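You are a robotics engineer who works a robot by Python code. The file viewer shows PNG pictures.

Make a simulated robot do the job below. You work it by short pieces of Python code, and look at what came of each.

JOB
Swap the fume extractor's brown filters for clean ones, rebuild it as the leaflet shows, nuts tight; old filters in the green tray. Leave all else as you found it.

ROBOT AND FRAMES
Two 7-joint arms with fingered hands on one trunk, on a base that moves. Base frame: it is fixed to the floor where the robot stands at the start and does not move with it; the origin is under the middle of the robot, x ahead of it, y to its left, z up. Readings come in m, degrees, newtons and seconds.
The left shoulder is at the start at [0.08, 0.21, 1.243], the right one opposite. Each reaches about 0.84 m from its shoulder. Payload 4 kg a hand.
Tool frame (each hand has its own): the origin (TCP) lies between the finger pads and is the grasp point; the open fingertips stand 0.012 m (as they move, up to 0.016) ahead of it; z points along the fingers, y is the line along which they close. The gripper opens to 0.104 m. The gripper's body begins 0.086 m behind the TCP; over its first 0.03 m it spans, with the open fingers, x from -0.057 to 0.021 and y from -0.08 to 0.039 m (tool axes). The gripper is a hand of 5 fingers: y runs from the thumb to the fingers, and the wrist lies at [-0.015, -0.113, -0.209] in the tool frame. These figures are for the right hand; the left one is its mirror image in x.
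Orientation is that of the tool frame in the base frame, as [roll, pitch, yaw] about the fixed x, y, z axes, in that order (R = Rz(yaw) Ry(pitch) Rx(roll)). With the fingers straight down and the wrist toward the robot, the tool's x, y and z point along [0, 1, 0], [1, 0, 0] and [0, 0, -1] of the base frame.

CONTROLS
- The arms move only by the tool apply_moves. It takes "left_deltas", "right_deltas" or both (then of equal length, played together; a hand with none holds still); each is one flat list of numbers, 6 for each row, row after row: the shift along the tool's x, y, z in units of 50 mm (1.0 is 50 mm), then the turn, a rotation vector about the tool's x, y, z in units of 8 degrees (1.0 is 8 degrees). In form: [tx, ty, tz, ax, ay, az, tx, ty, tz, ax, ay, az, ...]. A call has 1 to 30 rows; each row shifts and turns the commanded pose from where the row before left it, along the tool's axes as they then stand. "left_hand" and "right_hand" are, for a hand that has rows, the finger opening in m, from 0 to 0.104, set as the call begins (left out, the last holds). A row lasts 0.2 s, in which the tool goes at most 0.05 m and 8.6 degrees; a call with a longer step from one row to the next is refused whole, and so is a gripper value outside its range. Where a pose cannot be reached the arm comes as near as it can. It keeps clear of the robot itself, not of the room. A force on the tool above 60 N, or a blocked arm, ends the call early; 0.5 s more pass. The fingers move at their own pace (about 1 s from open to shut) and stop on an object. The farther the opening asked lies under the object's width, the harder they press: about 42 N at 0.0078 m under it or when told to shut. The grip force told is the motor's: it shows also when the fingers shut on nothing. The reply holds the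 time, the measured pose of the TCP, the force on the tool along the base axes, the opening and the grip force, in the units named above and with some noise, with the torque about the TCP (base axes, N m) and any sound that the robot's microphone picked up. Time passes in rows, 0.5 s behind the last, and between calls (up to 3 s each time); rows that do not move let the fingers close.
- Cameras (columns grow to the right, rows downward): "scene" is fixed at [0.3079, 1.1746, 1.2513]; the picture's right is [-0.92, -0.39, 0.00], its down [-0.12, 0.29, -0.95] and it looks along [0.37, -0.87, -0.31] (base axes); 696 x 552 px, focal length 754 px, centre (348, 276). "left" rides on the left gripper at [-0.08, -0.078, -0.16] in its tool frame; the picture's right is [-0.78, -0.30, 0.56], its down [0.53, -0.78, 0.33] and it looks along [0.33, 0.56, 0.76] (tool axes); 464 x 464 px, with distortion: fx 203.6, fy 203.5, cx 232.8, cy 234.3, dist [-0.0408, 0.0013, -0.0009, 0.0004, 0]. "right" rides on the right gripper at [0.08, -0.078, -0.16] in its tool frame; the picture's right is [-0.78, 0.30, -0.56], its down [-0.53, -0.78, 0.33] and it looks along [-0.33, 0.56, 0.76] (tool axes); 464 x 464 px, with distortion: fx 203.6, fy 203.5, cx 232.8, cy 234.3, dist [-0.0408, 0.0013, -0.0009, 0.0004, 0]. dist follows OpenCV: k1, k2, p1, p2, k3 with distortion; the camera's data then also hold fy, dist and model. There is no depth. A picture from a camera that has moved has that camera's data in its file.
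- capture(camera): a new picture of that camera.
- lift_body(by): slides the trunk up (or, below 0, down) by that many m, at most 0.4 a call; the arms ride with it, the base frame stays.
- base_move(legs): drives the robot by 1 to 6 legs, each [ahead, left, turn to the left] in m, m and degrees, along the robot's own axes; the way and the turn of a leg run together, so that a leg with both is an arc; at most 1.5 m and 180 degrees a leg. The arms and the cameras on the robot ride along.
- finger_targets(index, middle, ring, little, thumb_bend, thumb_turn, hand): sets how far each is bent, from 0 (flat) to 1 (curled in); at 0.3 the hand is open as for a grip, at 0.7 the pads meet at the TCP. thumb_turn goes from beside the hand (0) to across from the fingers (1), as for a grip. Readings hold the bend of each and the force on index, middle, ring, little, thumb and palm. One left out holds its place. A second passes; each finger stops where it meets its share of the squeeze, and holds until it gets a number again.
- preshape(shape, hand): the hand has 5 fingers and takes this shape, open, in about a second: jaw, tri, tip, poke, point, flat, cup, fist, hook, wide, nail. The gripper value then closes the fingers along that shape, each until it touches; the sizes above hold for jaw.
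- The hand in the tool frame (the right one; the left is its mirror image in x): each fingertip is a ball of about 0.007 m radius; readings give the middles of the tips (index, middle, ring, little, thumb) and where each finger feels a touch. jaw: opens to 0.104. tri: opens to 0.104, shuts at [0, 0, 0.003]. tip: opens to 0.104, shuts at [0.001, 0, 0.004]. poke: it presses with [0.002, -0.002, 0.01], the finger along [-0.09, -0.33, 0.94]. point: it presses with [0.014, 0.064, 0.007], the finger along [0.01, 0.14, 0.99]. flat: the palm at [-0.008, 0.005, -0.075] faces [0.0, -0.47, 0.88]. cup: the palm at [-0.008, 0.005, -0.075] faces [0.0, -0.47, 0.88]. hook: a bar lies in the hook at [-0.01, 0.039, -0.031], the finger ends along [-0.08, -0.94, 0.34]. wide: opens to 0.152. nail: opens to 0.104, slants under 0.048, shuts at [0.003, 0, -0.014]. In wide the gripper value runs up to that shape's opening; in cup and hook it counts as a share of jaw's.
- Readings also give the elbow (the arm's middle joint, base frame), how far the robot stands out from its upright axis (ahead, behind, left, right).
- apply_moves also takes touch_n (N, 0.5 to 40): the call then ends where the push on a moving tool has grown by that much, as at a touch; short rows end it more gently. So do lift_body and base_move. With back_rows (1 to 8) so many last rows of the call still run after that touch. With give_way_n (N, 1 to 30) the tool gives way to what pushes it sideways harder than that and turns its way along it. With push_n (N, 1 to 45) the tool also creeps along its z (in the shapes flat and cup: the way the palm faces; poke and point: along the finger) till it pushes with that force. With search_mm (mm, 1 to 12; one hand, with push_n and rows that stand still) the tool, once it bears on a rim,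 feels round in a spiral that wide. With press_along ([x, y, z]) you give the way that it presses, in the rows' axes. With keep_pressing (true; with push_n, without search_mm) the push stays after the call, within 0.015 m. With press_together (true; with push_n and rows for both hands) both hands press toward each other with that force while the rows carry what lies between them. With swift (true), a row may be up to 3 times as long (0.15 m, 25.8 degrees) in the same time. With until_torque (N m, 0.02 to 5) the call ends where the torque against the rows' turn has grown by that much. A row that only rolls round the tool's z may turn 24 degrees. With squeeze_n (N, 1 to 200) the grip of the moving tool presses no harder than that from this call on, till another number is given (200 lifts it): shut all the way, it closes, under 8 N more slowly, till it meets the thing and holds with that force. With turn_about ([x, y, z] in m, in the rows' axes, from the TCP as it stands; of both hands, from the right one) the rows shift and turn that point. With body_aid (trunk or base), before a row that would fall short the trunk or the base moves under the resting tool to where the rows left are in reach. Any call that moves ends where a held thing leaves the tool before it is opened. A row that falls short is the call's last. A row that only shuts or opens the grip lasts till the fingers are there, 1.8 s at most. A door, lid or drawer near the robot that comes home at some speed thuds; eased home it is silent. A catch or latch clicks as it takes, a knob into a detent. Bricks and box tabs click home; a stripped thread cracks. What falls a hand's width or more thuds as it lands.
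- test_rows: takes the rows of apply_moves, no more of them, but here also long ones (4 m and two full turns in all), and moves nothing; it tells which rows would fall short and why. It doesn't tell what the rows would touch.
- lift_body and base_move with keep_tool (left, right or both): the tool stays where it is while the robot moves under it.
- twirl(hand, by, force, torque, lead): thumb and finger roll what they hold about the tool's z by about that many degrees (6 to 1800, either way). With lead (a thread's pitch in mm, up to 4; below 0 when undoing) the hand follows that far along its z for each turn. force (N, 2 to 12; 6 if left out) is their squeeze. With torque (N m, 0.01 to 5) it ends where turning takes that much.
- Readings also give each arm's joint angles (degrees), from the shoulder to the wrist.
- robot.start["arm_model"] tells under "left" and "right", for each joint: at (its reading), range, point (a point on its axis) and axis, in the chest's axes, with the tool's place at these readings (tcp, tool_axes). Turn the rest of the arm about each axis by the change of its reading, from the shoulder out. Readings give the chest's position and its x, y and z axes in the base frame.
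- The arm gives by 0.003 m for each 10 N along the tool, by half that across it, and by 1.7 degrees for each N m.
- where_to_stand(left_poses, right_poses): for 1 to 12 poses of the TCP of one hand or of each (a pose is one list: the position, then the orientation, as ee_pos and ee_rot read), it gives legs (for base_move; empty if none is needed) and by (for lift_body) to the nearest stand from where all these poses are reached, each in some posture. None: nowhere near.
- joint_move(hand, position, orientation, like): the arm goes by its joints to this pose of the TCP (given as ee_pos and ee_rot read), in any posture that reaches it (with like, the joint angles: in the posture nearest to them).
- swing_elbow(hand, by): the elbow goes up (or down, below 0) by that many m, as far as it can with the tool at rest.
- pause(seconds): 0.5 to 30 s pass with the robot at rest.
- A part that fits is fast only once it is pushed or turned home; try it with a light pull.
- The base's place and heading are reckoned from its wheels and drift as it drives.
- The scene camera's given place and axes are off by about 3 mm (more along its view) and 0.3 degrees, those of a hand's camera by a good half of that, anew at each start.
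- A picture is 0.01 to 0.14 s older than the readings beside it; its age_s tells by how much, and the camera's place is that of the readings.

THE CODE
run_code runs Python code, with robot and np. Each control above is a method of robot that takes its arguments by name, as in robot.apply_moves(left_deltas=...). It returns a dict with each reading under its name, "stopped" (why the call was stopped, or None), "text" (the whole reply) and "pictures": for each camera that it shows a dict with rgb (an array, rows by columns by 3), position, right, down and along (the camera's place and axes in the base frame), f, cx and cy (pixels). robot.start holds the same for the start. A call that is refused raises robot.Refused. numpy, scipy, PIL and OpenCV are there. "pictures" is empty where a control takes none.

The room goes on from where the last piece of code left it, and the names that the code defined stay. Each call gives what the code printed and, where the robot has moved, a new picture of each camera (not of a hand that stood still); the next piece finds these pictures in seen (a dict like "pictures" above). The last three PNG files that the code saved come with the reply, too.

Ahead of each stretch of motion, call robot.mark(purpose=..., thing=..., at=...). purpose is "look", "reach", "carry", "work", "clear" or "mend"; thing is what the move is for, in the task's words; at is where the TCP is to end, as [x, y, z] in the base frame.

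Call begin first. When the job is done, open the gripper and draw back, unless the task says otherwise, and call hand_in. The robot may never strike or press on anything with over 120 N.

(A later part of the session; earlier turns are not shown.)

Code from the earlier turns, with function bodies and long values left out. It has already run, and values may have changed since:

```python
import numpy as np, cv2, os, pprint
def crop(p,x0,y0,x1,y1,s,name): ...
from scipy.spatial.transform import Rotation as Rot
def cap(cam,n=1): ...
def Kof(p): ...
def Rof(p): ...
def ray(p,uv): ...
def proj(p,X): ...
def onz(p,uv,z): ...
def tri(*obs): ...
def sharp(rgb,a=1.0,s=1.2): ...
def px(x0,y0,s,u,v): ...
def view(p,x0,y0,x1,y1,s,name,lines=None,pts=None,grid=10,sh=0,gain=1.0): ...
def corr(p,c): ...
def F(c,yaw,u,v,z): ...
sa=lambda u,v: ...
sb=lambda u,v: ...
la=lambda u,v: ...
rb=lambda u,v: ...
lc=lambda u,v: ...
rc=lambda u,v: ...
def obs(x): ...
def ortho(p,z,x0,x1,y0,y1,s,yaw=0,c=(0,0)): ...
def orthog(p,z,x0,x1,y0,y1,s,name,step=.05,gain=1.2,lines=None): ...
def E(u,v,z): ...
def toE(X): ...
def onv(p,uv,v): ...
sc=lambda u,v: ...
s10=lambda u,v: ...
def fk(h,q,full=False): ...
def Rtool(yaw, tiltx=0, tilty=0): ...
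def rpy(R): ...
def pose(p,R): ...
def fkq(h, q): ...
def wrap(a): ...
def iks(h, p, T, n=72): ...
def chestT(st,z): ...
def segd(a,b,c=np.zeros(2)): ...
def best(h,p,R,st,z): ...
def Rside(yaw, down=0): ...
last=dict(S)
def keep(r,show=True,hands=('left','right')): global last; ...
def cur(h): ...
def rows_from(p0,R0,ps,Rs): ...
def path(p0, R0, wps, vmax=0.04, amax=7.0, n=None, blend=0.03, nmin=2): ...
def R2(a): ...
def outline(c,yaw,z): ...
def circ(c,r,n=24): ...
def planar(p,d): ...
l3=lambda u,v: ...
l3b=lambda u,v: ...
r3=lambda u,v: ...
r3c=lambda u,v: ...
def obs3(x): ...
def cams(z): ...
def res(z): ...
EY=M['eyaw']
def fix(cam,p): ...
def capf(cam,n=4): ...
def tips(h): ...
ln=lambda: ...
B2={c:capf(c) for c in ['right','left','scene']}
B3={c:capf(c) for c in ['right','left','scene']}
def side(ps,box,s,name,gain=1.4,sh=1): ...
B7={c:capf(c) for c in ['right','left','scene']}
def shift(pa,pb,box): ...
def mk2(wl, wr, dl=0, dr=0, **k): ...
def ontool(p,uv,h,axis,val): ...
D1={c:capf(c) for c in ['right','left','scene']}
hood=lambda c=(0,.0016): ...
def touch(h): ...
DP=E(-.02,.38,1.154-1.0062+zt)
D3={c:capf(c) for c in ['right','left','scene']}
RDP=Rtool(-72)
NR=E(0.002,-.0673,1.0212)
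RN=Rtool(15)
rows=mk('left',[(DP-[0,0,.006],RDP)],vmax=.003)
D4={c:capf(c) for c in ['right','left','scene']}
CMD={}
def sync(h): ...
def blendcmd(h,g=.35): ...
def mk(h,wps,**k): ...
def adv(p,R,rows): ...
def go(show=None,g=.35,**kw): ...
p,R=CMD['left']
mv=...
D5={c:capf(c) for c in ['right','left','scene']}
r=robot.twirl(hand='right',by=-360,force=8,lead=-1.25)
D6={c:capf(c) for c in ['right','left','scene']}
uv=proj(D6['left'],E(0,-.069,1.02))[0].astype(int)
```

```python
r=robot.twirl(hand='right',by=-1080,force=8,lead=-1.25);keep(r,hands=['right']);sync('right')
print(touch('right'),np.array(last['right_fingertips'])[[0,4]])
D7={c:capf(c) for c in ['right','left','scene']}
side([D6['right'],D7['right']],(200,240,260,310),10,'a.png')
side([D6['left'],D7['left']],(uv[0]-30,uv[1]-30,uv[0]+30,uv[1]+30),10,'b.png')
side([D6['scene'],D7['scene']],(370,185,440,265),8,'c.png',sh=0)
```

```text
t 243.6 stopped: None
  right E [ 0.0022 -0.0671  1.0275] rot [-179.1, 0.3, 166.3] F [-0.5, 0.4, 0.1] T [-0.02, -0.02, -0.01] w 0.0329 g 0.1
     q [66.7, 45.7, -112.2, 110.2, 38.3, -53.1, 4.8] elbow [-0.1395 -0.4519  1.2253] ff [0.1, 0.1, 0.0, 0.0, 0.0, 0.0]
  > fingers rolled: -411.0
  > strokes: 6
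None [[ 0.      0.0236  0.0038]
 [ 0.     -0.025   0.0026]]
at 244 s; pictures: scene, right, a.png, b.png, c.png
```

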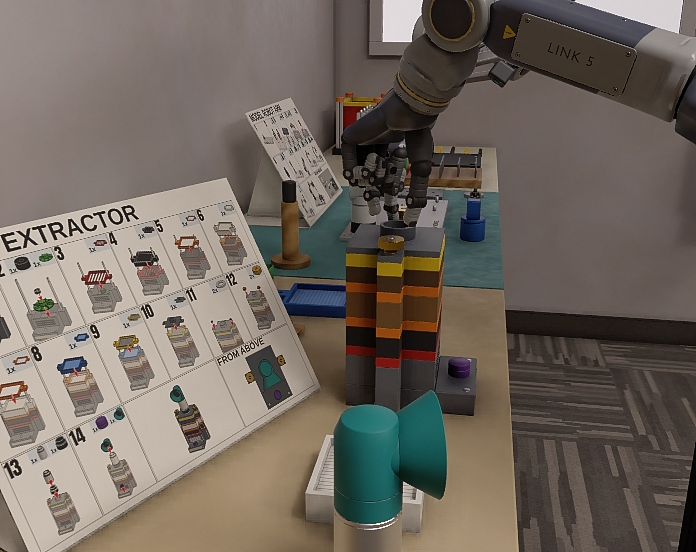

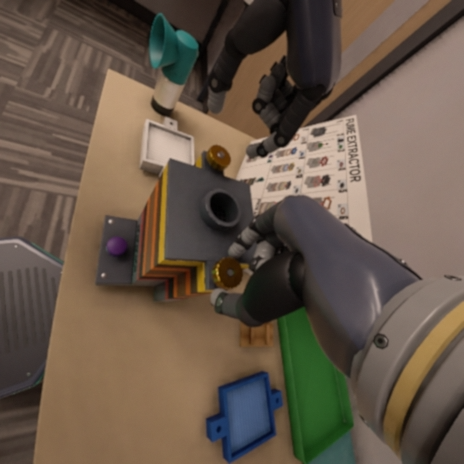

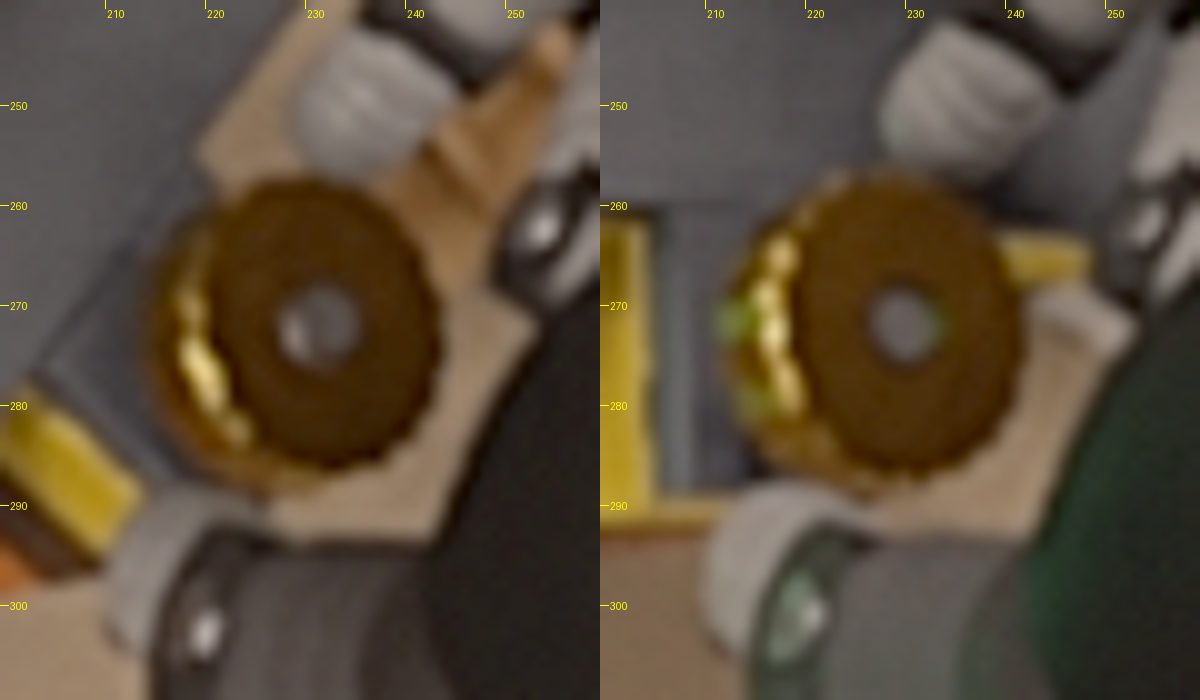

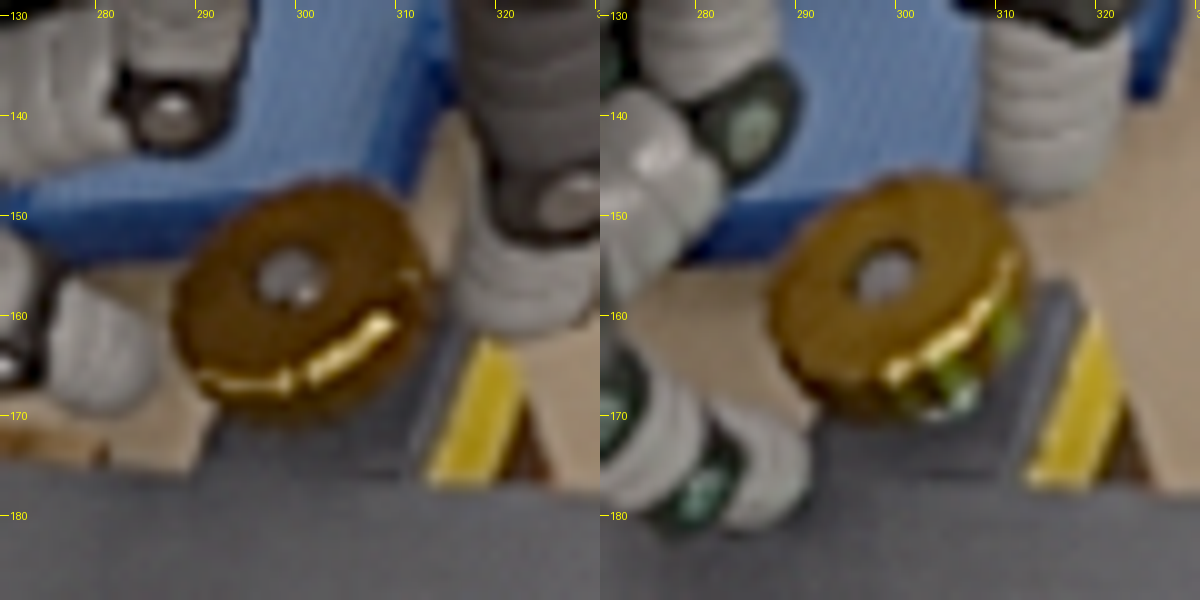

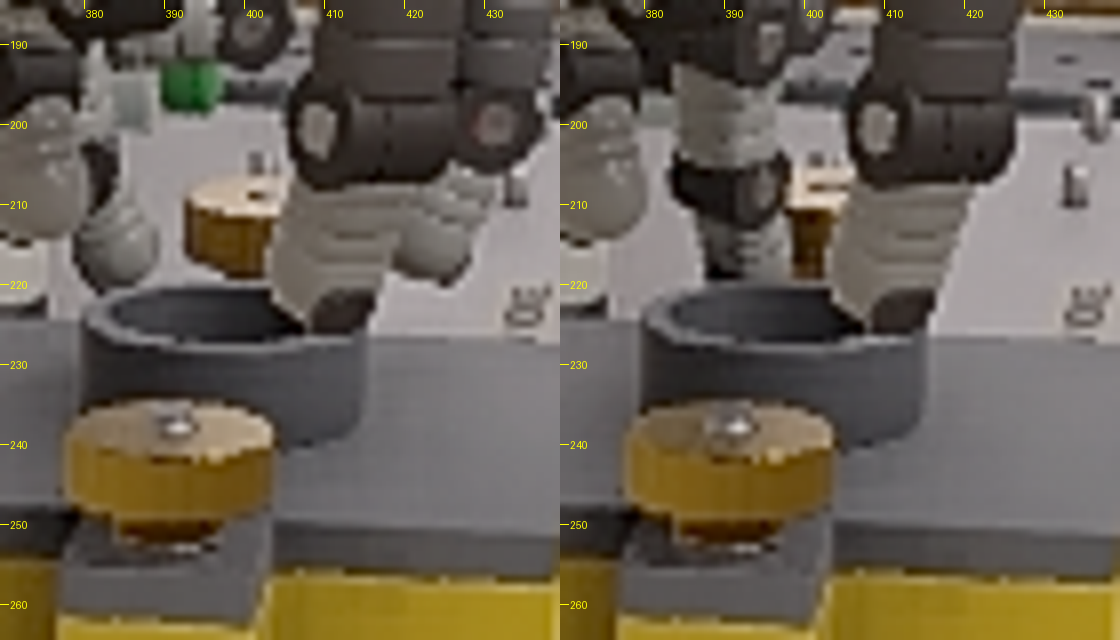

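```python
p=D7['left'];view(p,225,235,295,305,10,'a.png',lines=ln(),pts=[E(.0024,.0713,1.024)],gain=1.3,sh=1)
def roll(deg,step=18):
    n=int(np.ceil(abs(deg)/step+.8));k=np.arange(n)+.5;v=np.minimum(1,np.minimum(k,n-k)/1.1);v=v/v.sum()*deg
    return [x for a in v for x in (0.,0.,0.,0.,0.,float(a/8))]
print(np.reshape(roll(-100),(-1,6))[:,5]*8)
for y0,y1 in [(0,100),(5,110),(-5,95)]:
    rr=mk('right',[(E(.0024,-.0667,1.0245),Rtool(y0))])+roll(-(y1-y0))
    print('R',y0,y1,robot.test_rows(right_deltas=rr)['text'].split('\n')[0])
    rl=mk('left',[(E(.0024,.0713,1.04),Rtool(-y1)),(E(.0024,.0713,1.0212),None)])+roll(-(y1-y0))
    print('L',-y1,-y0,len(rl)/6,robot.test_rows(left_deltas=rl)['text'].split('\n')[0])
```

```text
[ -7.6923 -16.9231 -16.9231 -16.9231 -16.9231 -16.9231  -7.6923]
R 0 100 every row is in reach
L -100 0 18.0 every row is in reach
R 5 110 every row is in reach
L -110 -5 19.0 every row is in reach
R -5 95 every row is in reach
L -95 5 17.0 every row is in reach
at 244 s; pictures: scene, a.png
```

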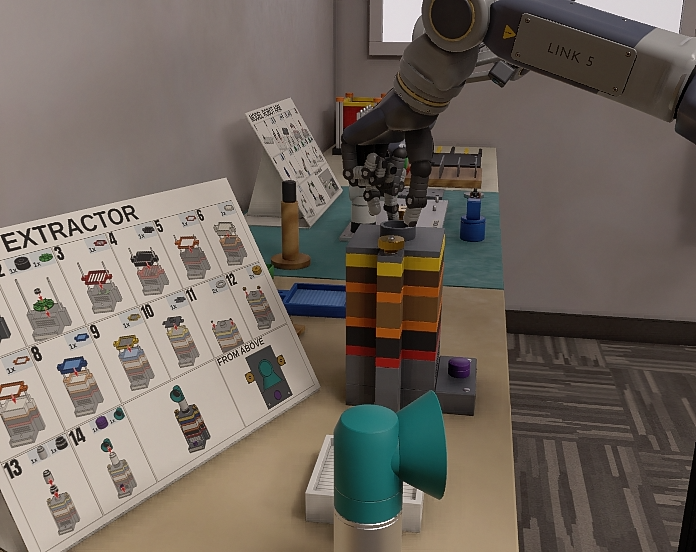

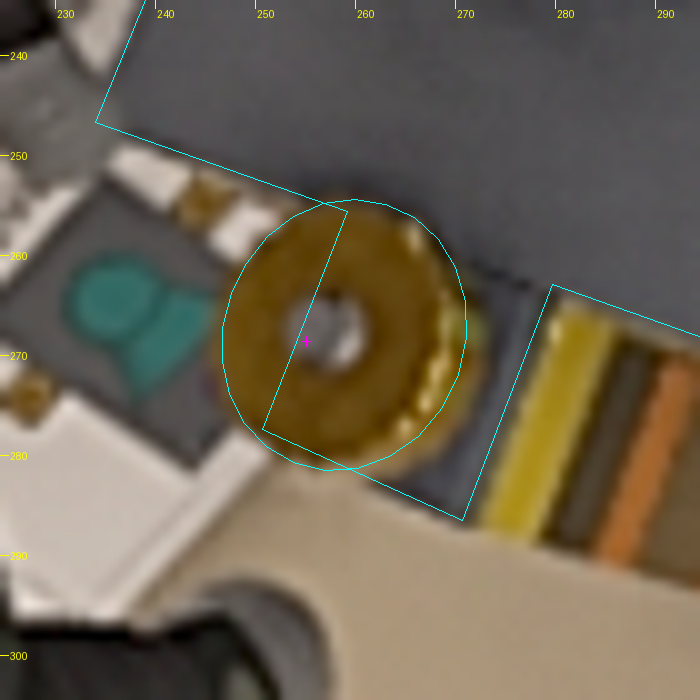

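```python
NL=E(.002,.0705,1.0212);NR=E(.0024,-.0667,1.0245)
robot.mark(purpose='reach',thing='both nuts',at=list(NL))
mv=mk2([(NL+[0,0,.022],Rtool(-92)),(NL,Rtool(-105))],[(NR,Rtool(5))],vmax=.012,amax=7.5,blend=.008)
go(**mv,left_hand=.042,right_hand=.038)
robot.mark(purpose='work',thing='undo both nuts',at=list(NL))
z3=[0.]*18
go(left_deltas=z3+z3,right_deltas=z3+z3,left_hand=0.,right_hand=0.,squeeze_n=9)
def nutinfo(h):
    t=touch(h);ft=np.array(last[h+'_fingertips']);p,R=cur(h);m=(ft[0]+ft[4])/2
    Fm=np.array(last.get(h+'_mean force',[0,0,0]));y=np.radians(EY)
    print(h,t,'\n   mid',m,'->E',toE(p+R@m),'Fmean E',np.round([Fm[0]*np.cos(y)+Fm[1]*np.sin(y),-Fm[0]*np.sin(y)+Fm[1]*np.cos(y),Fm[2]],2))
nutinfo('left');nutinfo('right')
D8={c:capf(c) for c in ['right','left','scene']}
side([D8['left'],D8['right']],(200,240,265,310),9,'a.png')
view(D8['scene'],350,180,450,270,9,'b.png',gain=1.4,pts=list(tips('left')[[0,4]])+list(tips('right')[[0,4]]))
```

```text
t 246.1 stopped: None
  left E [0.0025 0.0709 1.0212] rot [-179.9, -0.1, -1.9] F [0.3, 0.8, 0.0] T [-0.02, -0.01, -0.01] w 0.0383 g 0.0
     q [31.7, 47.4, -76.7, 74.3, 82.3, -83.6, -83.7] elbow [-0.2255  0.3096  1.2232] ff [0.0, 0.0, 0.0, 0.0, 0.0, 0.1]
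  right E [ 0.0024 -0.0657  1.0216] rot [179.9, 0.0, 108.1] F [-0.1, 0.2, 0.6] T [0.03, -0.01, 0.02] w 0.036 g 0.1
     q [75.7, 14.6, -121.4, 111.6, -18.5, -83.1, 56.8] elbow [-0.2336 -0.3514  1.144 ] ff [0.1, 0.0, 0.0, 0.0, 0.0, 0.0]
  > left joints allow a turn about the tool's z of: [110.0, -160.0]
  > right joints allow a turn about the tool's z of: [110.0, -260.0]
    left measured-commanded mm [0.4755 0.357  0.    ] deg [ 0.1  -0.1   0.19]
    right measured-commanded mm [-0.0345  1.0295 -2.9   ] deg [ 0.03 -0.1   0.19]
t 249.0 stopped: None
  left E [0.002  0.0717 1.0204] rot [-179.9, -0.1, -1.7] F [1.2, 0.5, -0.1] T [0.0, -0.01, 0.04] w 0.0227 g 8.6
     q [31.9, 47.2, -76.8, 74.6, 82.1, -83.5, -83.5] elbow [-0.2254  0.3102  1.2216] ff [8.1, 0.0, 0.0, 0.0, 9.4, 0.0]
  right E [ 0.0026 -0.0663  1.0217] rot [179.9, -0.1, 108.2] F [0.0, 0.7, 0.2] T [0.03, 0.02, 0.04] w 0.0238 g 4.0
     q [75.7, 14.6, -121.4, 111.7, -18.4, -83.1, 56.7] elbow [-0.2339 -0.3537  1.1427] ff [4.7, 0.1, 0.0, 0.0, 4.4, 0.0]
  > left joints allow a turn about the tool's z of: [110.0, -160.0]
  > right joints allow a turn about the tool's z of: [110.0, -260.0]
    left measured-commanded mm [-0.1193  1.0484 -0.8   ] deg [ 0.06 -0.07  0.32]
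    right measured-commanded mm [ 0.2334 -0.005  -1.785 ] deg [ 0.12 -0.03  0.22]
left left_touch: [[0.0005, 0.015, 0.0043], -, -, -, [0.0, -0.0138, 0.0029]] 
   mid [-0.0001 -0.0002  0.003 ] ->E [0.002  0.0719 1.0174] Fmean E [0.24 0.09 0.2 ]
right right_touch: [[-0.0019, 0.0143, 0.0043], -, -, -, [-0.0005, -0.0145, 0.0035]] 
   mid [ 0.0005 -0.0014  0.0033] ->E [ 0.0011 -0.0659  1.0183] Fmean E [ 0.19  0.66 -0.11]
at 257 s; pictures: scene, right, left, a.png, b.png
```

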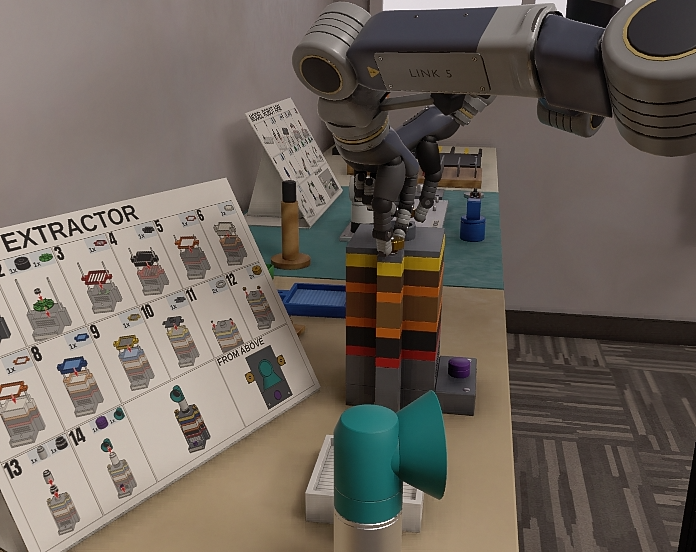

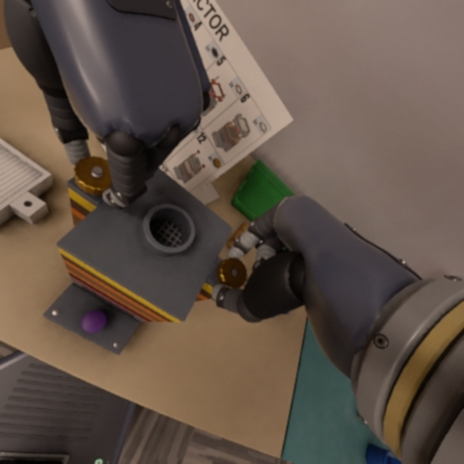

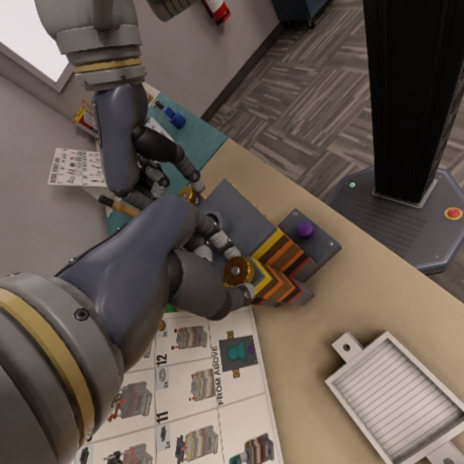

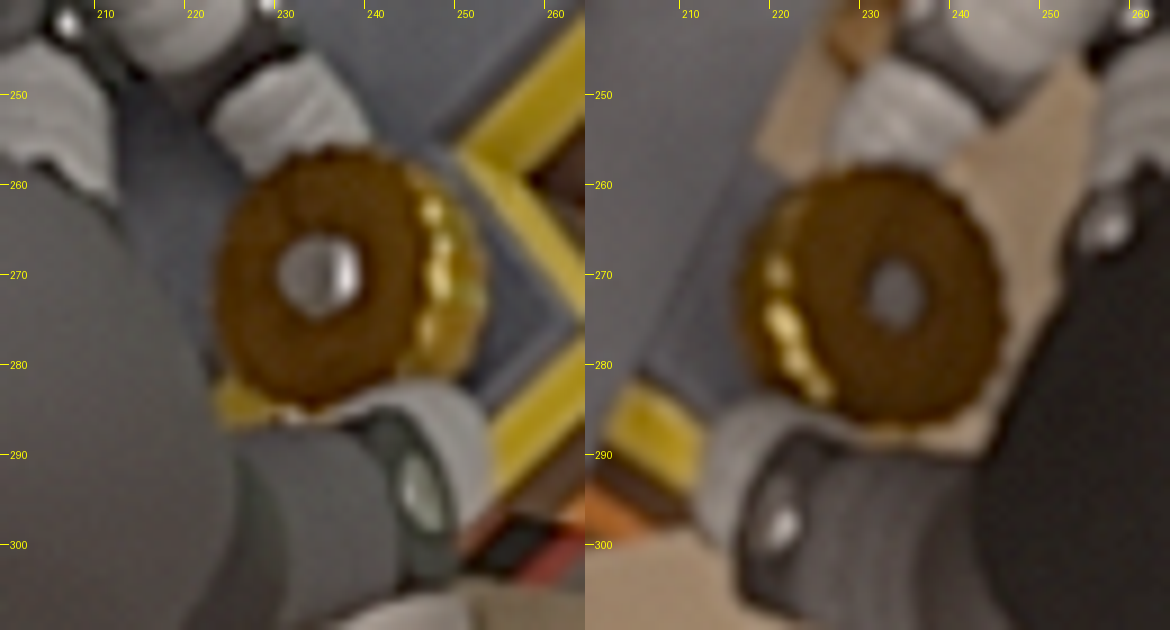

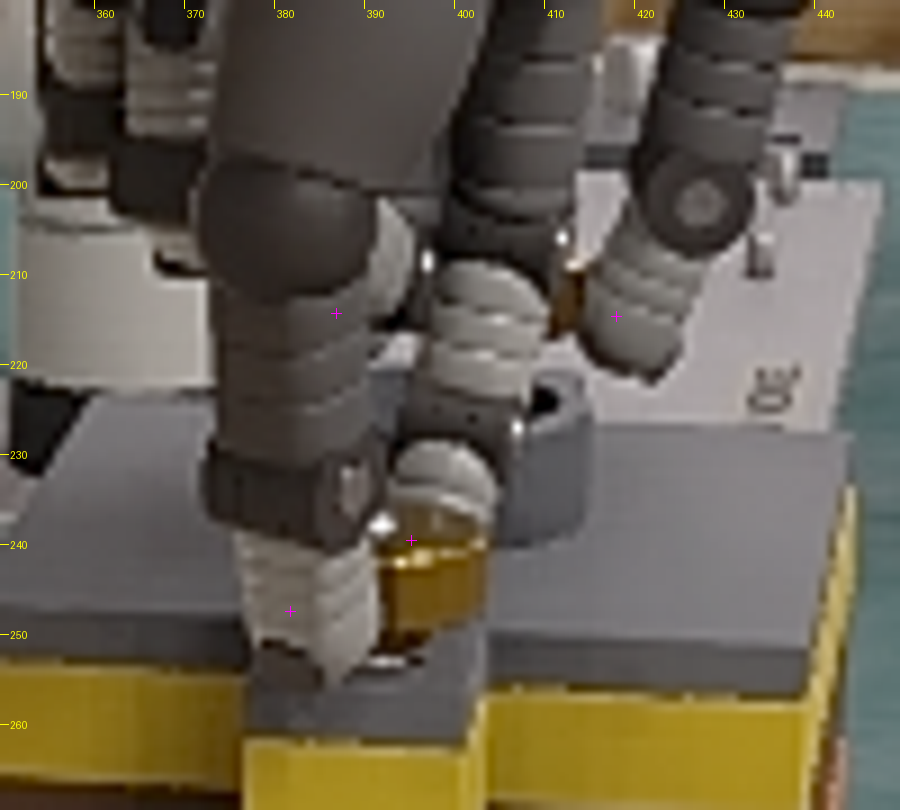

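```python
CAMT={}
def camtool(h):
    s=1 if h=='right' else -1
    return s
def nutfit(p,c0,ztop,rad=.0148,show=None):
    # fit the far/outer silhouette of the nut's top face: the centre on the plane z=ztop
    c=np.array([c0[0],c0[1],ztop]);img=cv2.GaussianBlur(p['rgb'].astype(np.float32),(0,0),.6)
    # brassness: red-blue relative to brightness
    br=(img[...,0]-img[...,2])/(img.sum(2)+25)
    for it in range(6):
        o=np.array(p['position']);d=(c-o)[:2];a0=np.arctan2(d[1],d[0]);A=[];b=[];Q=[]
        for a in a0+np.radians(np.arange(-88,89,8)):
            n=np.array([np.cos(a),np.sin(a),0]);rs=np.arange(-.0045,.0046,.0002)
            uv=proj(p,c+np.outer(rad+rs,n)).astype(np.float32)
            v=cv2.remap(br,uv[None,:,0],uv[None,:,1],cv2.INTER_LINEAR)[0]
            hi,lo=v[:8].mean(),v[-8:].mean()
            if hi-lo<.08: continue
            k=np.where(v<(hi+lo)/2)[0]
            if len(k)==0 or k[0]==0: continue
            k=k[0];r=rs[k-1]+(v[k-1]-(hi+lo)/2)/(v[k-1]-v[k])*.0002
            A.append([n[0],n[1]]);b.append(r);Q.append(c+(rad+r)*n)
        A=np.array(A);b=np.array(b);w=np.ones(len(b))
        for j in range(5):
            s=np.linalg.lstsq(A*w[:,None],b*w,rcond=None)[0];e=b-A@s;w=1/np.sqrt(1+(e/.0004)**2)
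        c[:2]+=s
    return c,len(b),np.std(e)
for nm,B,zz in [('B2',B2,1.022),('B3',B3,1.022),('B7',B7,1.0228),('D4',D4,1.0228),('D5',D5,1.0228),('D6',D6,1.0241),('D7',D7,1.0255),('D8',D8,1.0255)]:
    c,n,e=nutfit(B['right'],E(.001,-.068,0),zz);print(nm,'right',toE(c),n,round(e*1e3,2))
for nm,B in [('D1',D1),('D3',D3),('D5',D5),('D7',D7),('D8',D8)]:
    c,n,e=nutfit(B['left'],E(.001,.07,0),1.022);print(nm,'left',toE(c),n,round(e*1e3,2))
print('right now',toE(onz(D8['right'],(233.7,272.3),1.0255)),'left now',toE(onz(D8['left'],(235.0,270.2),1.0235)))
```

```text
B2 right [ 0.0004 -0.069   1.022 ] 23 0.7
B3 right [ 0.0007 -0.0685  1.022 ] 23 0.55
B7 right [-0.0001 -0.0693  1.0228] 23 0.67
D4 right [ 0.0004 -0.068   1.0228] 23 0.65
D5 right [ 0.0028 -0.068   1.0228] 23 0.61
D6 right [ 0.0019 -0.0688  1.0241] 23 0.61
D7 right [ 0.0019 -0.0686  1.0255] 23 0.55
D8 right [ 0.0003 -0.0684  1.0255] 23 0.49
D1 left [-0.0002  0.0694  1.022 ] 23 0.42
D3 left [-0.0011  0.0708  1.022 ] 23 0.34
D5 left [0.0008 0.0693 1.022 ] 23 0.51
D7 left [0.0008 0.0694 1.022 ] 23 0.54
D8 left [0.0005 0.0723 1.022 ] 23 0.65
right now [ 0.0012 -0.0689  1.0255] left now [-0.0001  0.0715  1.0235]
at 257 s; pictures: none, as the robot has not moved
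```

```python
def stroke(h,deg,d0=(0,0,0),d1=(0,0,0),pre=0,post=0,step=18):
    # roll about the tool's z; shifts d0, d1 (base frame) ride in the first and the last row
    rows=np.reshape(roll(deg,step),(-1,6));p,R=CMD[h]
    rows[0,:3]=R.T@np.array(d0)/.05
    _,R1=adv(p,R,rows[:-1].ravel());rows[-1,:3]=R1.T@np.array(d1)/.05
    return [0.]*6*pre+[float(x) for x in rows.ravel()]+[0.]*6*post
def dE(u,v,z): return E(u,v,z)-E(0,0,0)
go(left_deltas=stroke('left',-100,dE(-.0006,0,0),(0,0,.0018),post=3),right_deltas=stroke('right',-100,dE(-.0007,-.001,0),(0,0,.0018),post=3),g=.15)
nutinfo('left');nutinfo('right')
D9={c:capf(c) for c in ['right','left','scene']}
side([D9['left'],D9['right']],(200,240,265,310),9,'a.png')
view(D9['scene'],350,180,450,270,9,'b.png',gain=1.4)
```

```text
t 260.6 stopped: None
  left E [0.001  0.0707 1.0219] rot [179.8, -0.3, 98.1] F [1.0, 1.9, -3.9] T [0.03, -0.02, -0.01] w 0.0227 g 9.3
     q [75.7, 7.7, -105.9, 107.4, -1.2, -68.8, 13.8] elbow [-0.3811  0.1821  1.1352] ff [8.7, 0.1, 0.0, 0.1, 7.8, 0.1]
  right E [ 0.0008 -0.0668  1.0227] rot [-180.0, -0.3, -152.0] F [-3.7, -3.1, -2.7] T [0.0, -0.01, -0.02] w 0.0234 g 9.2
     q [51.6, 63.5, -110.1, 95.2, 90.9, -48.4, -53.5] elbow [-0.0566 -0.4448  1.3005] ff [8.0, 0.0, 0.0, 0.0, 10.2, 0.0]
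  > left joints allow a turn about the tool's z of: [220.0, -120.0]
  > right joints allow a turn about the tool's z of: [210.0, -160.0]
    left measured-commanded mm [-0.5255 -0.3094 -0.82  ] deg [ 0.27 -0.1   0.01]
    right measured-commanded mm [-1.0064  0.4994 -1.9602] deg [-0.19  0.31 -0.06]
left left_touch: [[0.0, 0.0151, 0.004], -, -, -, [-0.001, -0.0139, 0.0034]] 
   mid [-0.0003  0.0009  0.0034] ->E [0.0018 0.0703 1.0185] Fmean E [ 0.96  1.53 -3.31]
right right_touch: [[-0.0014, 0.0144, 0.0039], -, -, -, [0.0, -0.0156, 0.0027]] 
   mid [ 0.001  -0.0006  0.003 ] ->E [-0.0001 -0.0677  1.0197] Fmean E [-4.19 -1.77 -2.64]
at 261 s; pictures: scene, right, left, a.png, b.png
```

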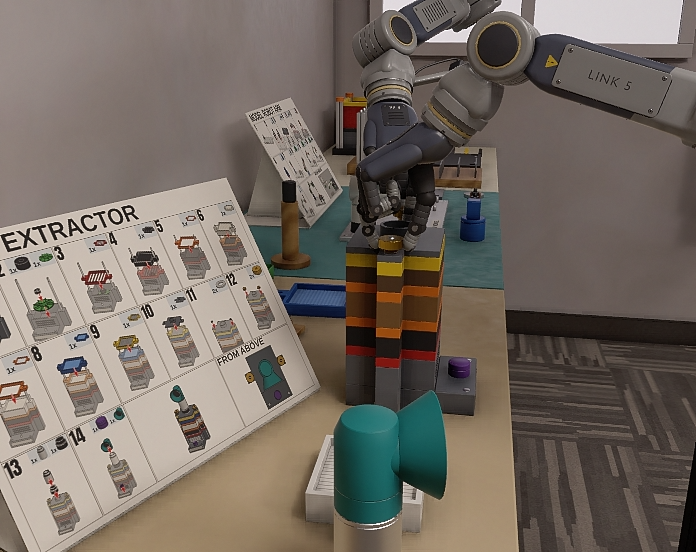

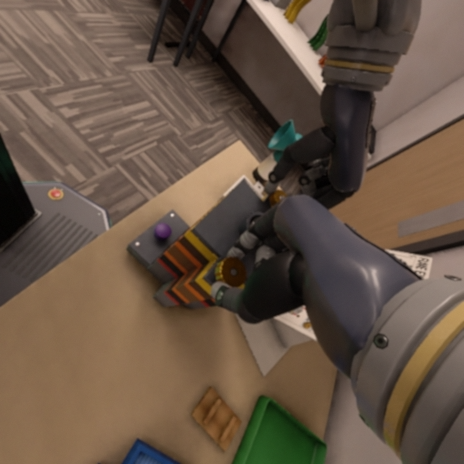

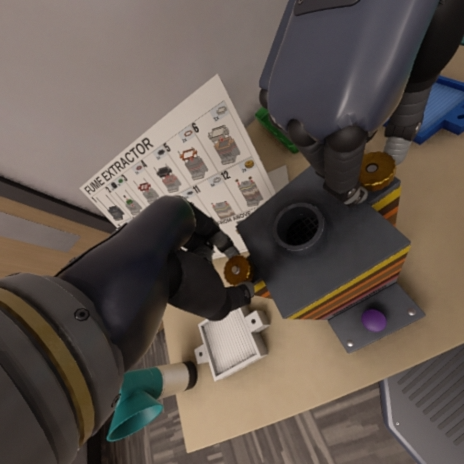

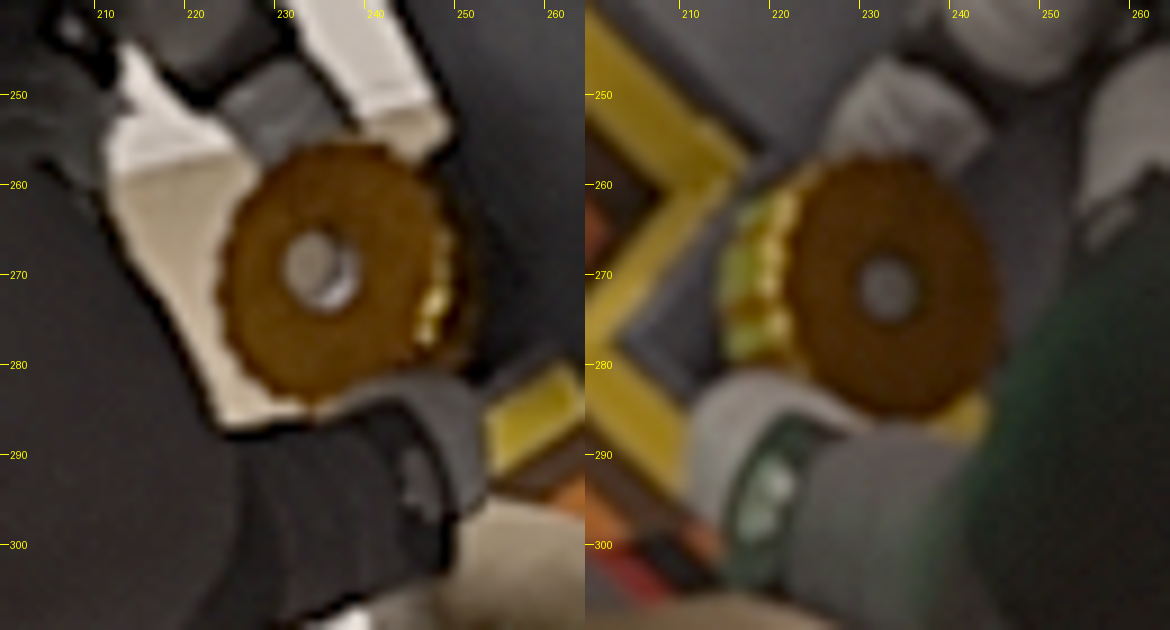

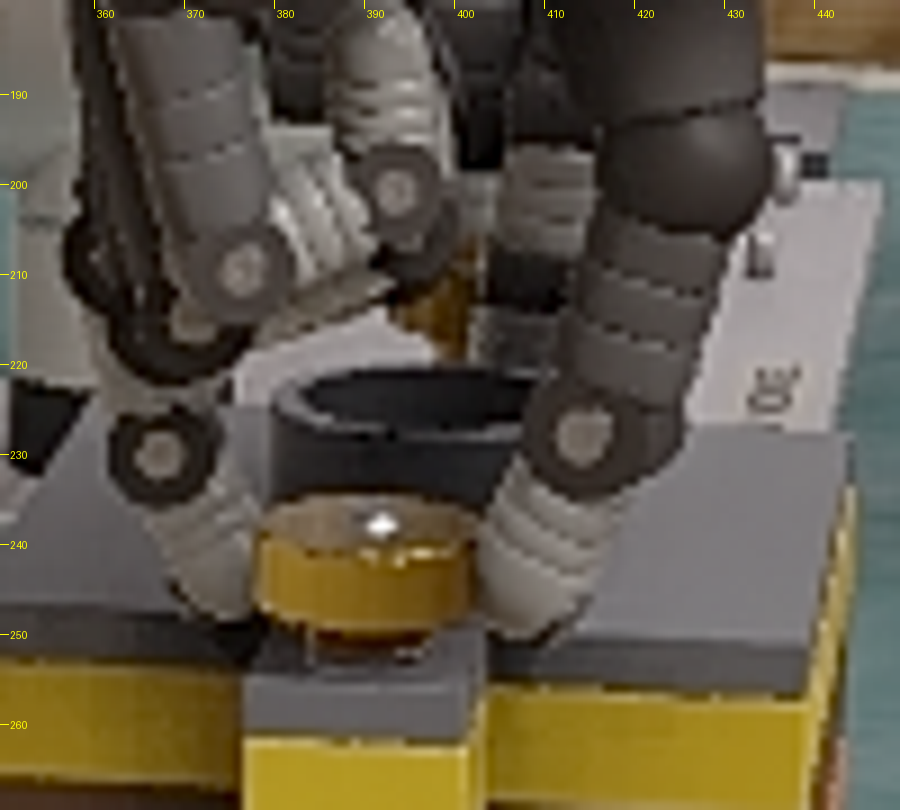

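```python
NUT={'left':dict(c=np.array([.0016,.0711]),z=1.0210,deg=100),'right':dict(c=np.array([.0019,-.0678]),z=1.0211,deg=1011+100)}
def nutz(h): return NUT[h]['z']+NUT[h]['deg']/360*.00125
def Fe(h):
    Fm=np.array(last.get(h+'_mean force',[0,0,0]));y=np.radians(EY)
    return np.array([Fm[0]*np.cos(y)+Fm[1]*np.sin(y),-Fm[0]*np.sin(y)+Fm[1]*np.cos(y),Fm[2]])
def quiet(g=0,**kw):
    r=robot.apply_moves(**kw);keep(r,show=False)
    for h in ('left','right'):
        if h+'_deltas' in kw:
            if r['stopped']: sync(h)
            else: CMD[h]=adv(*CMD[h],kw[h+'_deltas']);blendcmd(h,g)
    for l in r['text'].split('\n'):
        if l.startswith('heard') or 'short' in l or l.startswith('stopped'): print('   >',l)
    return r
def undo_cycle(hs,pull=.002,deg=100):
    kw={}
    for h in hs:
        d=E(*NUT[h]['c'],nutz(h))-CMD[h][0]
        kw[h+'_deltas']=stroke(h,deg,(0,0,0),d,pre=1,step=21);kw[h+'_hand']=.037
    r=quiet(g=.15,**kw)
    if r['stopped']: return 'stopped'
    kw={}
    for h in hs:
        kw[h+'_deltas']=stroke(h,-deg,(0,0,0),(0,0,pull),pre=3,post=3);kw[h+'_hand']=0.
    r=quiet(squeeze_n=9,**kw)
    out=[]
    for h in hs:
        NUT[h]['deg']+=deg
        print(' t',last['time_s'],h,'deg',NUT[h]['deg'],'E',toE(cur(h)[0]),'F',Fe(h).round(1),'w',last[h+'_gripper_width'],'ff',np.array(last[h+'_finger forces'])[[0,4]])
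        if Fe(h)[2]>-1.2: out.append(h)
    return 'stopped' if r['stopped'] else out
robot.mark(purpose='work',thing='undo both nuts',at=list(E(*NUT['right']['c'],nutz('right'))))
for i in range(4):
    o=undo_cycle(['left','right'])
    if o: print('->',o);break
D10={c:capf(c) for c in ['right','left','scene']}
side([D10['left'],D10['right']],(200,240,265,310),9,'a.png')
view(D10['scene'],350,180,450,270,9,'b.png',gain=1.4)
```

```text
t 268.5 left deg 200 E [0.0026 0.0697 1.0222] F [ 2.6 -2.  -4.5] w 0.0253 ff [9.8 5.8]
 t 268.5 right deg 1211 E [ 0.0028 -0.0666  1.0266] F [-2.2  3.1 -3.6] w 0.0233 ff [9.7 6. ]
 t 275.8 left deg 300 E [0.0019 0.0702 1.023 ] F [ 1.9 -2.2 -1.8] w 0.023 ff [9.6 7.7]
 t 275.8 right deg 1311 E [ 0.0037 -0.0679  1.0267] F [-0.9  0.4 -3.1] w 0.0255 ff [8.2 7.8]
 t 282.4 left deg 400 E [0.0025 0.0706 1.0241] F [-3.3 -0.3 -2.7] w 0.0258 ff [5.8 9.2]
 t 282.4 right deg 1411 E [ 0.0036 -0.0673  1.0273] F [-0.2  1.2 -3. ] w 0.0247 ff [8.5 7.1]
 t 290.6 left deg 500 E [0.0015 0.071  1.023 ] F [ 0.4  0.5 -0.8] w 0.0244 ff [8.1 7.5]
 t 290.6 right deg 1511 E [ 0.0024 -0.0669  1.0268] F [-1.5  0.7 -0.7] w 0.0222 ff [8.  6.7]
-> ['left', 'right']
at 291 s; pictures: scene, right, a.png, b.png
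```

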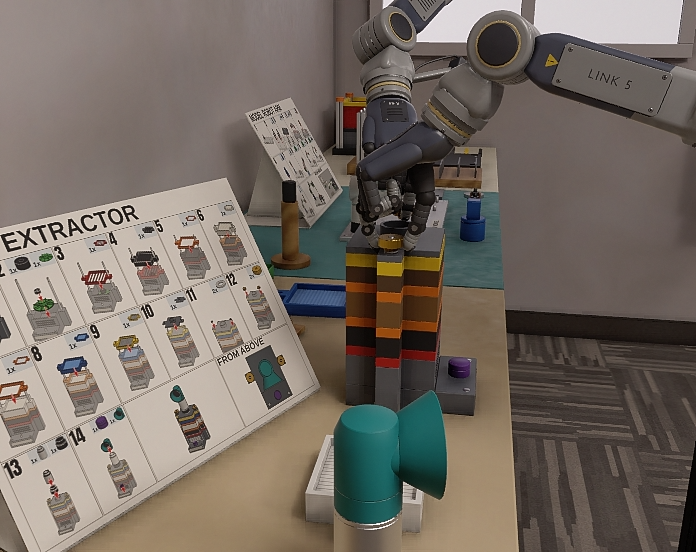

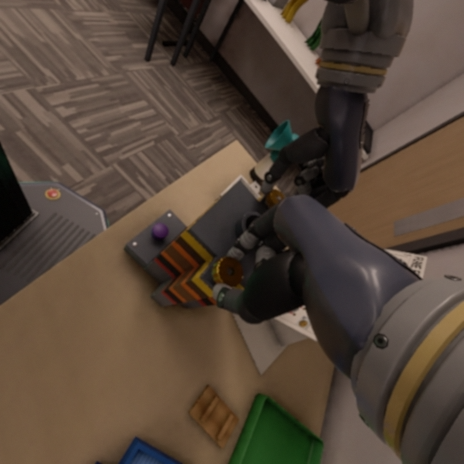

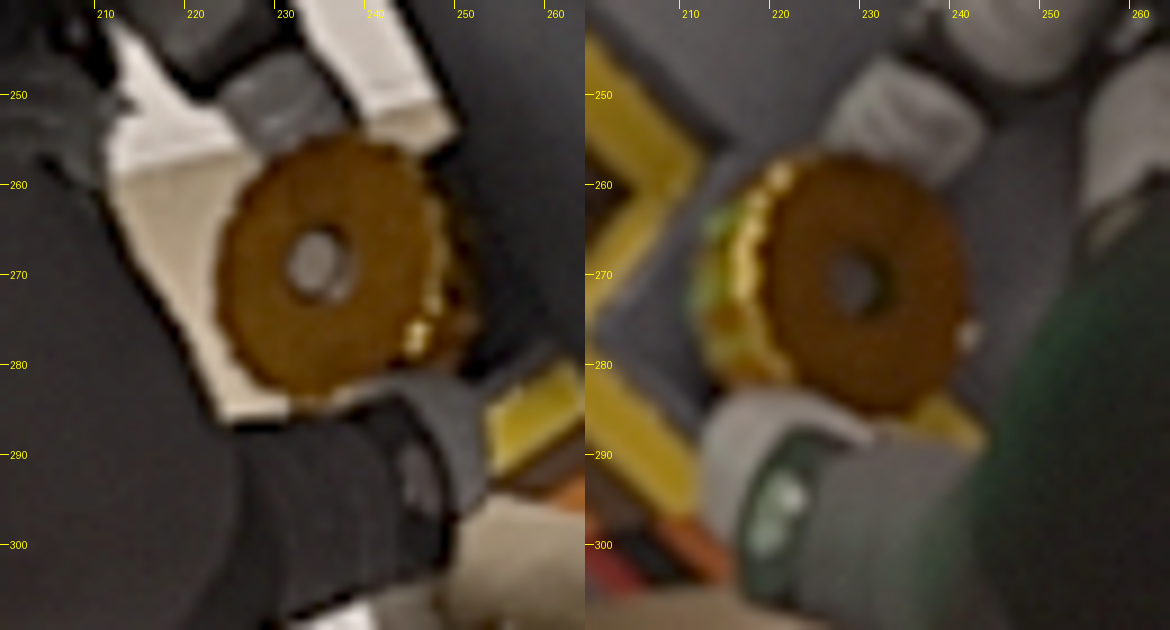

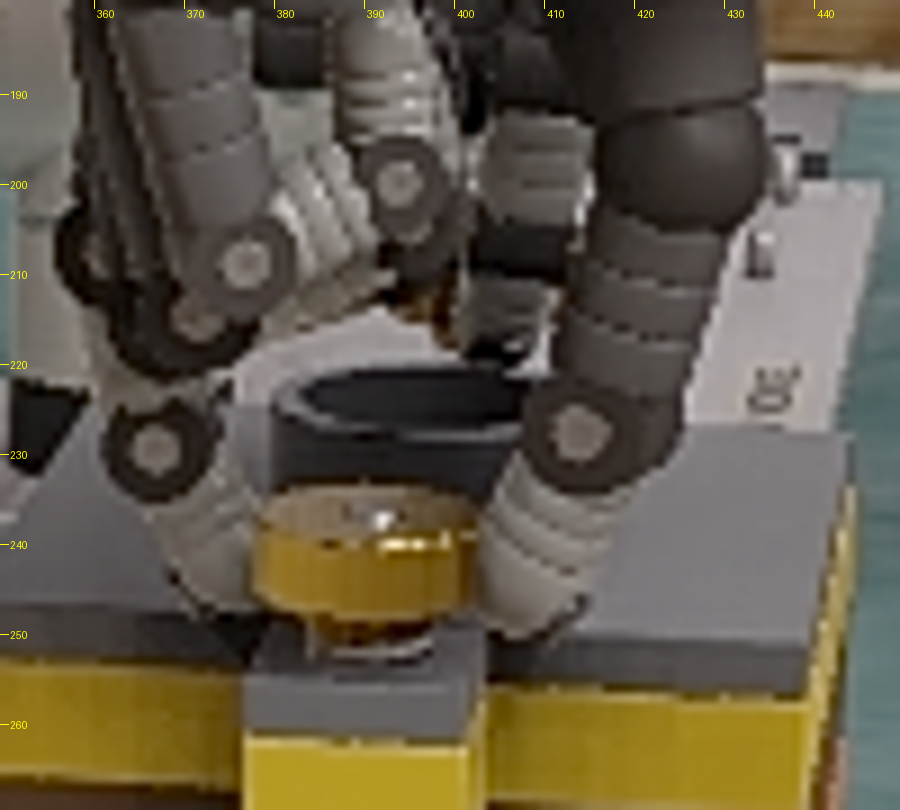

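```python
def undo_cycle(hs,pull,deg=100):
    kw={}
    for h in hs:
        d=E(*NUT[h]['c'],nutz(h))-CMD[h][0]
        kw[h+'_deltas']=stroke(h,deg,(0,0,0),d,pre=1,step=21);kw[h+'_hand']=.037
    r=quiet(g=.15,**kw)
    if r['stopped']: return 'stopped'
    z0={h:cur(h)[0][2] for h in hs};c0=last['chest position'][2]
    kw={};post=2 if any(pull.values()) else 0
    for h in hs:
        kw[h+'_deltas']=stroke(h,-deg,(0,0,0),(0,0,pull.get(h,0) or .00035),pre=3,post=post);kw[h+'_hand']=0.
    r=quiet(squeeze_n=9,**kw)
    out=[]
    for h in hs:
        NUT[h]['deg']+=deg
        print(' t',last['time_s'],h,'deg',NUT[h]['deg'],'E',toE(cur(h)[0]),'dz %.1f'%((cur(h)[0][2]-z0[h])*1e3),'chest %.4f %.4f'%(c0,last['chest position'][2]),'F',Fe(h).round(1),'ff',np.array(last[h+'_finger forces'])[[0,4]])
        if pull.get(h) and Fe(h)[2]>-1.0: out.append(h)
    return 'stopped' if r['stopped'] else out
for i in range(5):
    o=undo_cycle(['left','right'],{'right':.003})
    if o: print('->',o);break
D11={c:capf(c) for c in ['right','left','scene']}
side([D11['left'],D11['right']],(200,240,265,310),9,'a.png')
uv=proj(D11['left'],E(0,-.069,1.02))[0].astype(int)
side([D9['left'],D10['left'],D11['left']],(uv[0]-25,uv[1]-30,uv[0]+25,uv[1]+30),8,'b.png')
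view(D11['scene'],350,180,450,270,9,'c.png',gain=1.4)
```

```text
t 297.5 left deg 600 E [0.004  0.0698 1.0227] dz 0.1 chest 1.4325 1.4324 F [-3.5  0.5 -0.1] ff [6.  9.1]
 t 297.5 right deg 1611 E [ 0.0035 -0.0692  1.0299] dz 3.1 chest 1.4325 1.4324 F [ 2.1  1.3 -0.5] ff [8.5 7.6]
-> ['right']
at 298 s; pictures: scene, a.png, b.png, c.png
```

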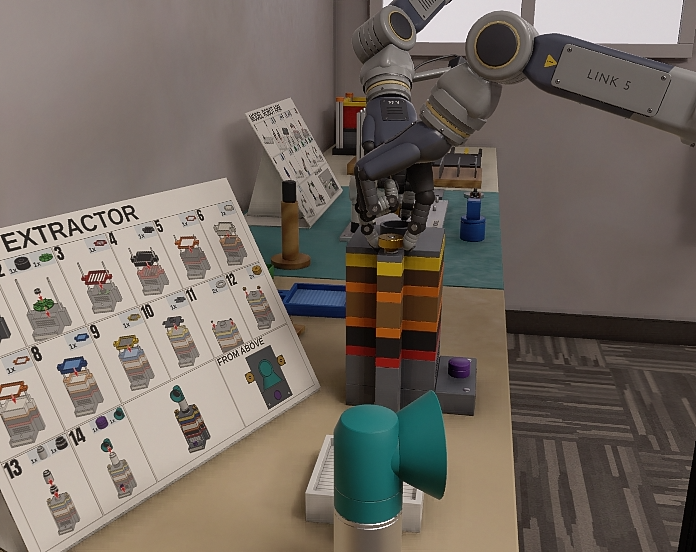

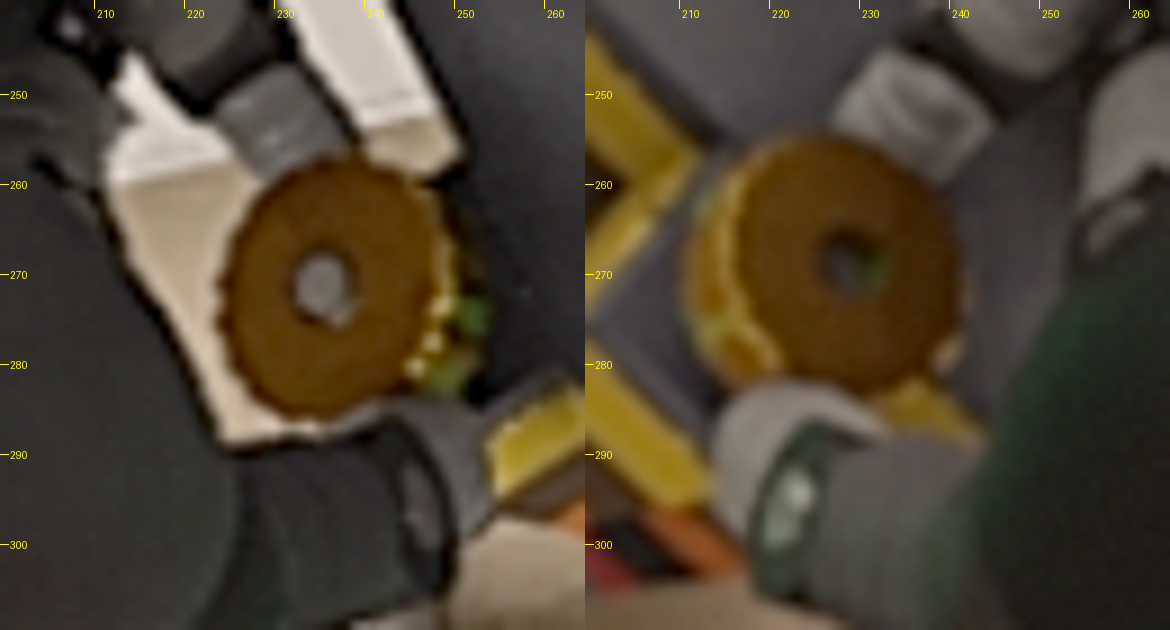

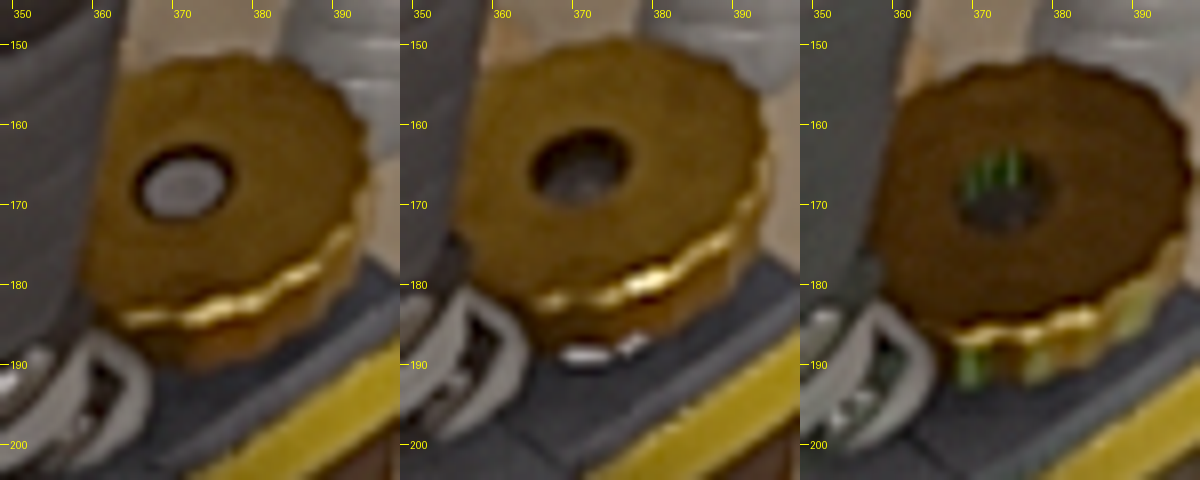

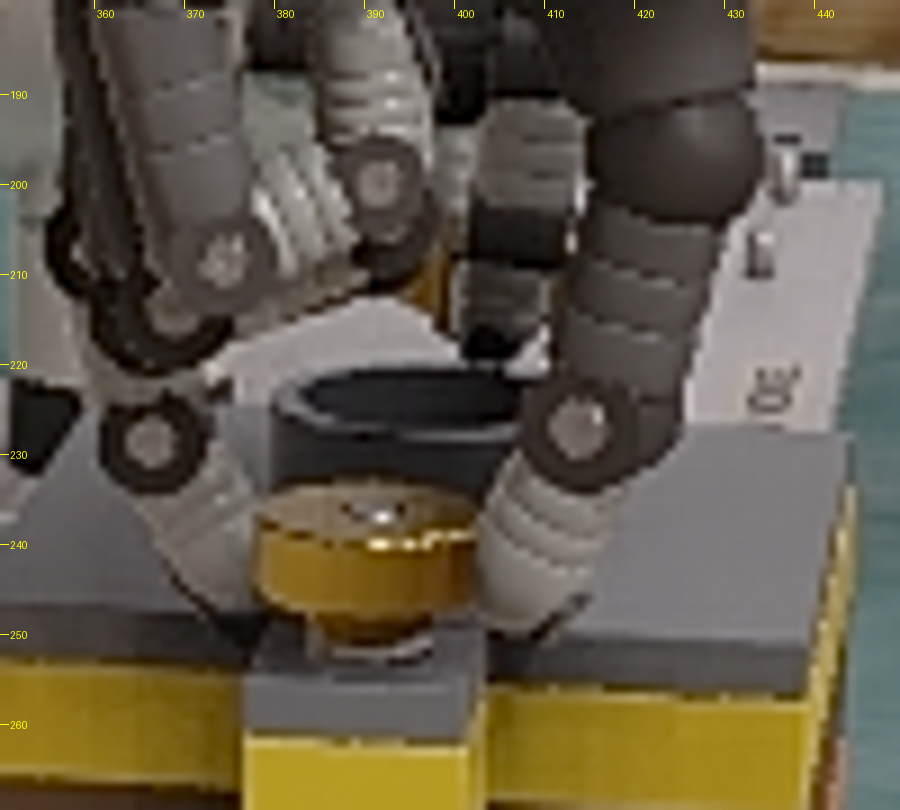

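```python
NPR=E(.10,-.14,.812)
robot.mark(purpose='carry',thing='the right nut',at=list(NPR))
p,R=CMD['right']
go(right_deltas=mk('right',[(p+dE(.0004,.0003,.021),R)],vmax=.005)+[0.]*12,touch_n=5)
nutinfo('right')
D12={c:capf(c) for c in ['right','left','scene']}
side([D11['right'],D12['right']],(190,240,265,310),8,'a.png')
side([D11['left'],D12['left']],(uv[0]-35,uv[1]-50,uv[0]+35,uv[1]+30),8,'b.png')
```

```text
t 299.3 stopped: None
  right E [ 0.0021 -0.0681  1.0497] rot [179.6, 0.2, -152.1] F [-0.3, 0.4, -0.8] T [0.02, 0.04, 0.01] w 0.0242 g 8.8
     q [48.6, 74.9, -115.1, 98.5, 100.8, -40.3, -52.6] elbow [-0.0288 -0.4467  1.361 ] ff [7.7, 0.1, 0.0, 0.0, 7.5, 0.0]
  > right joints allow a turn about the tool's z of: [10.0, -160.0]
    right measured-commanded mm [-0.2308 -0.4847 -0.7145] deg [ 0.29  0.03 -0.08]
right right_touch: [[0.0014, 0.0141, 0.0043], -, -, -, [0.0023, -0.0142, 0.003]] 
   mid [ 0.0001 -0.0007  0.0035] ->E [ 0.0022 -0.0688  1.0462] Fmean E [ 0.09  0.05 -0.63]
at 299 s; pictures: scene, right, a.png, b.png
```

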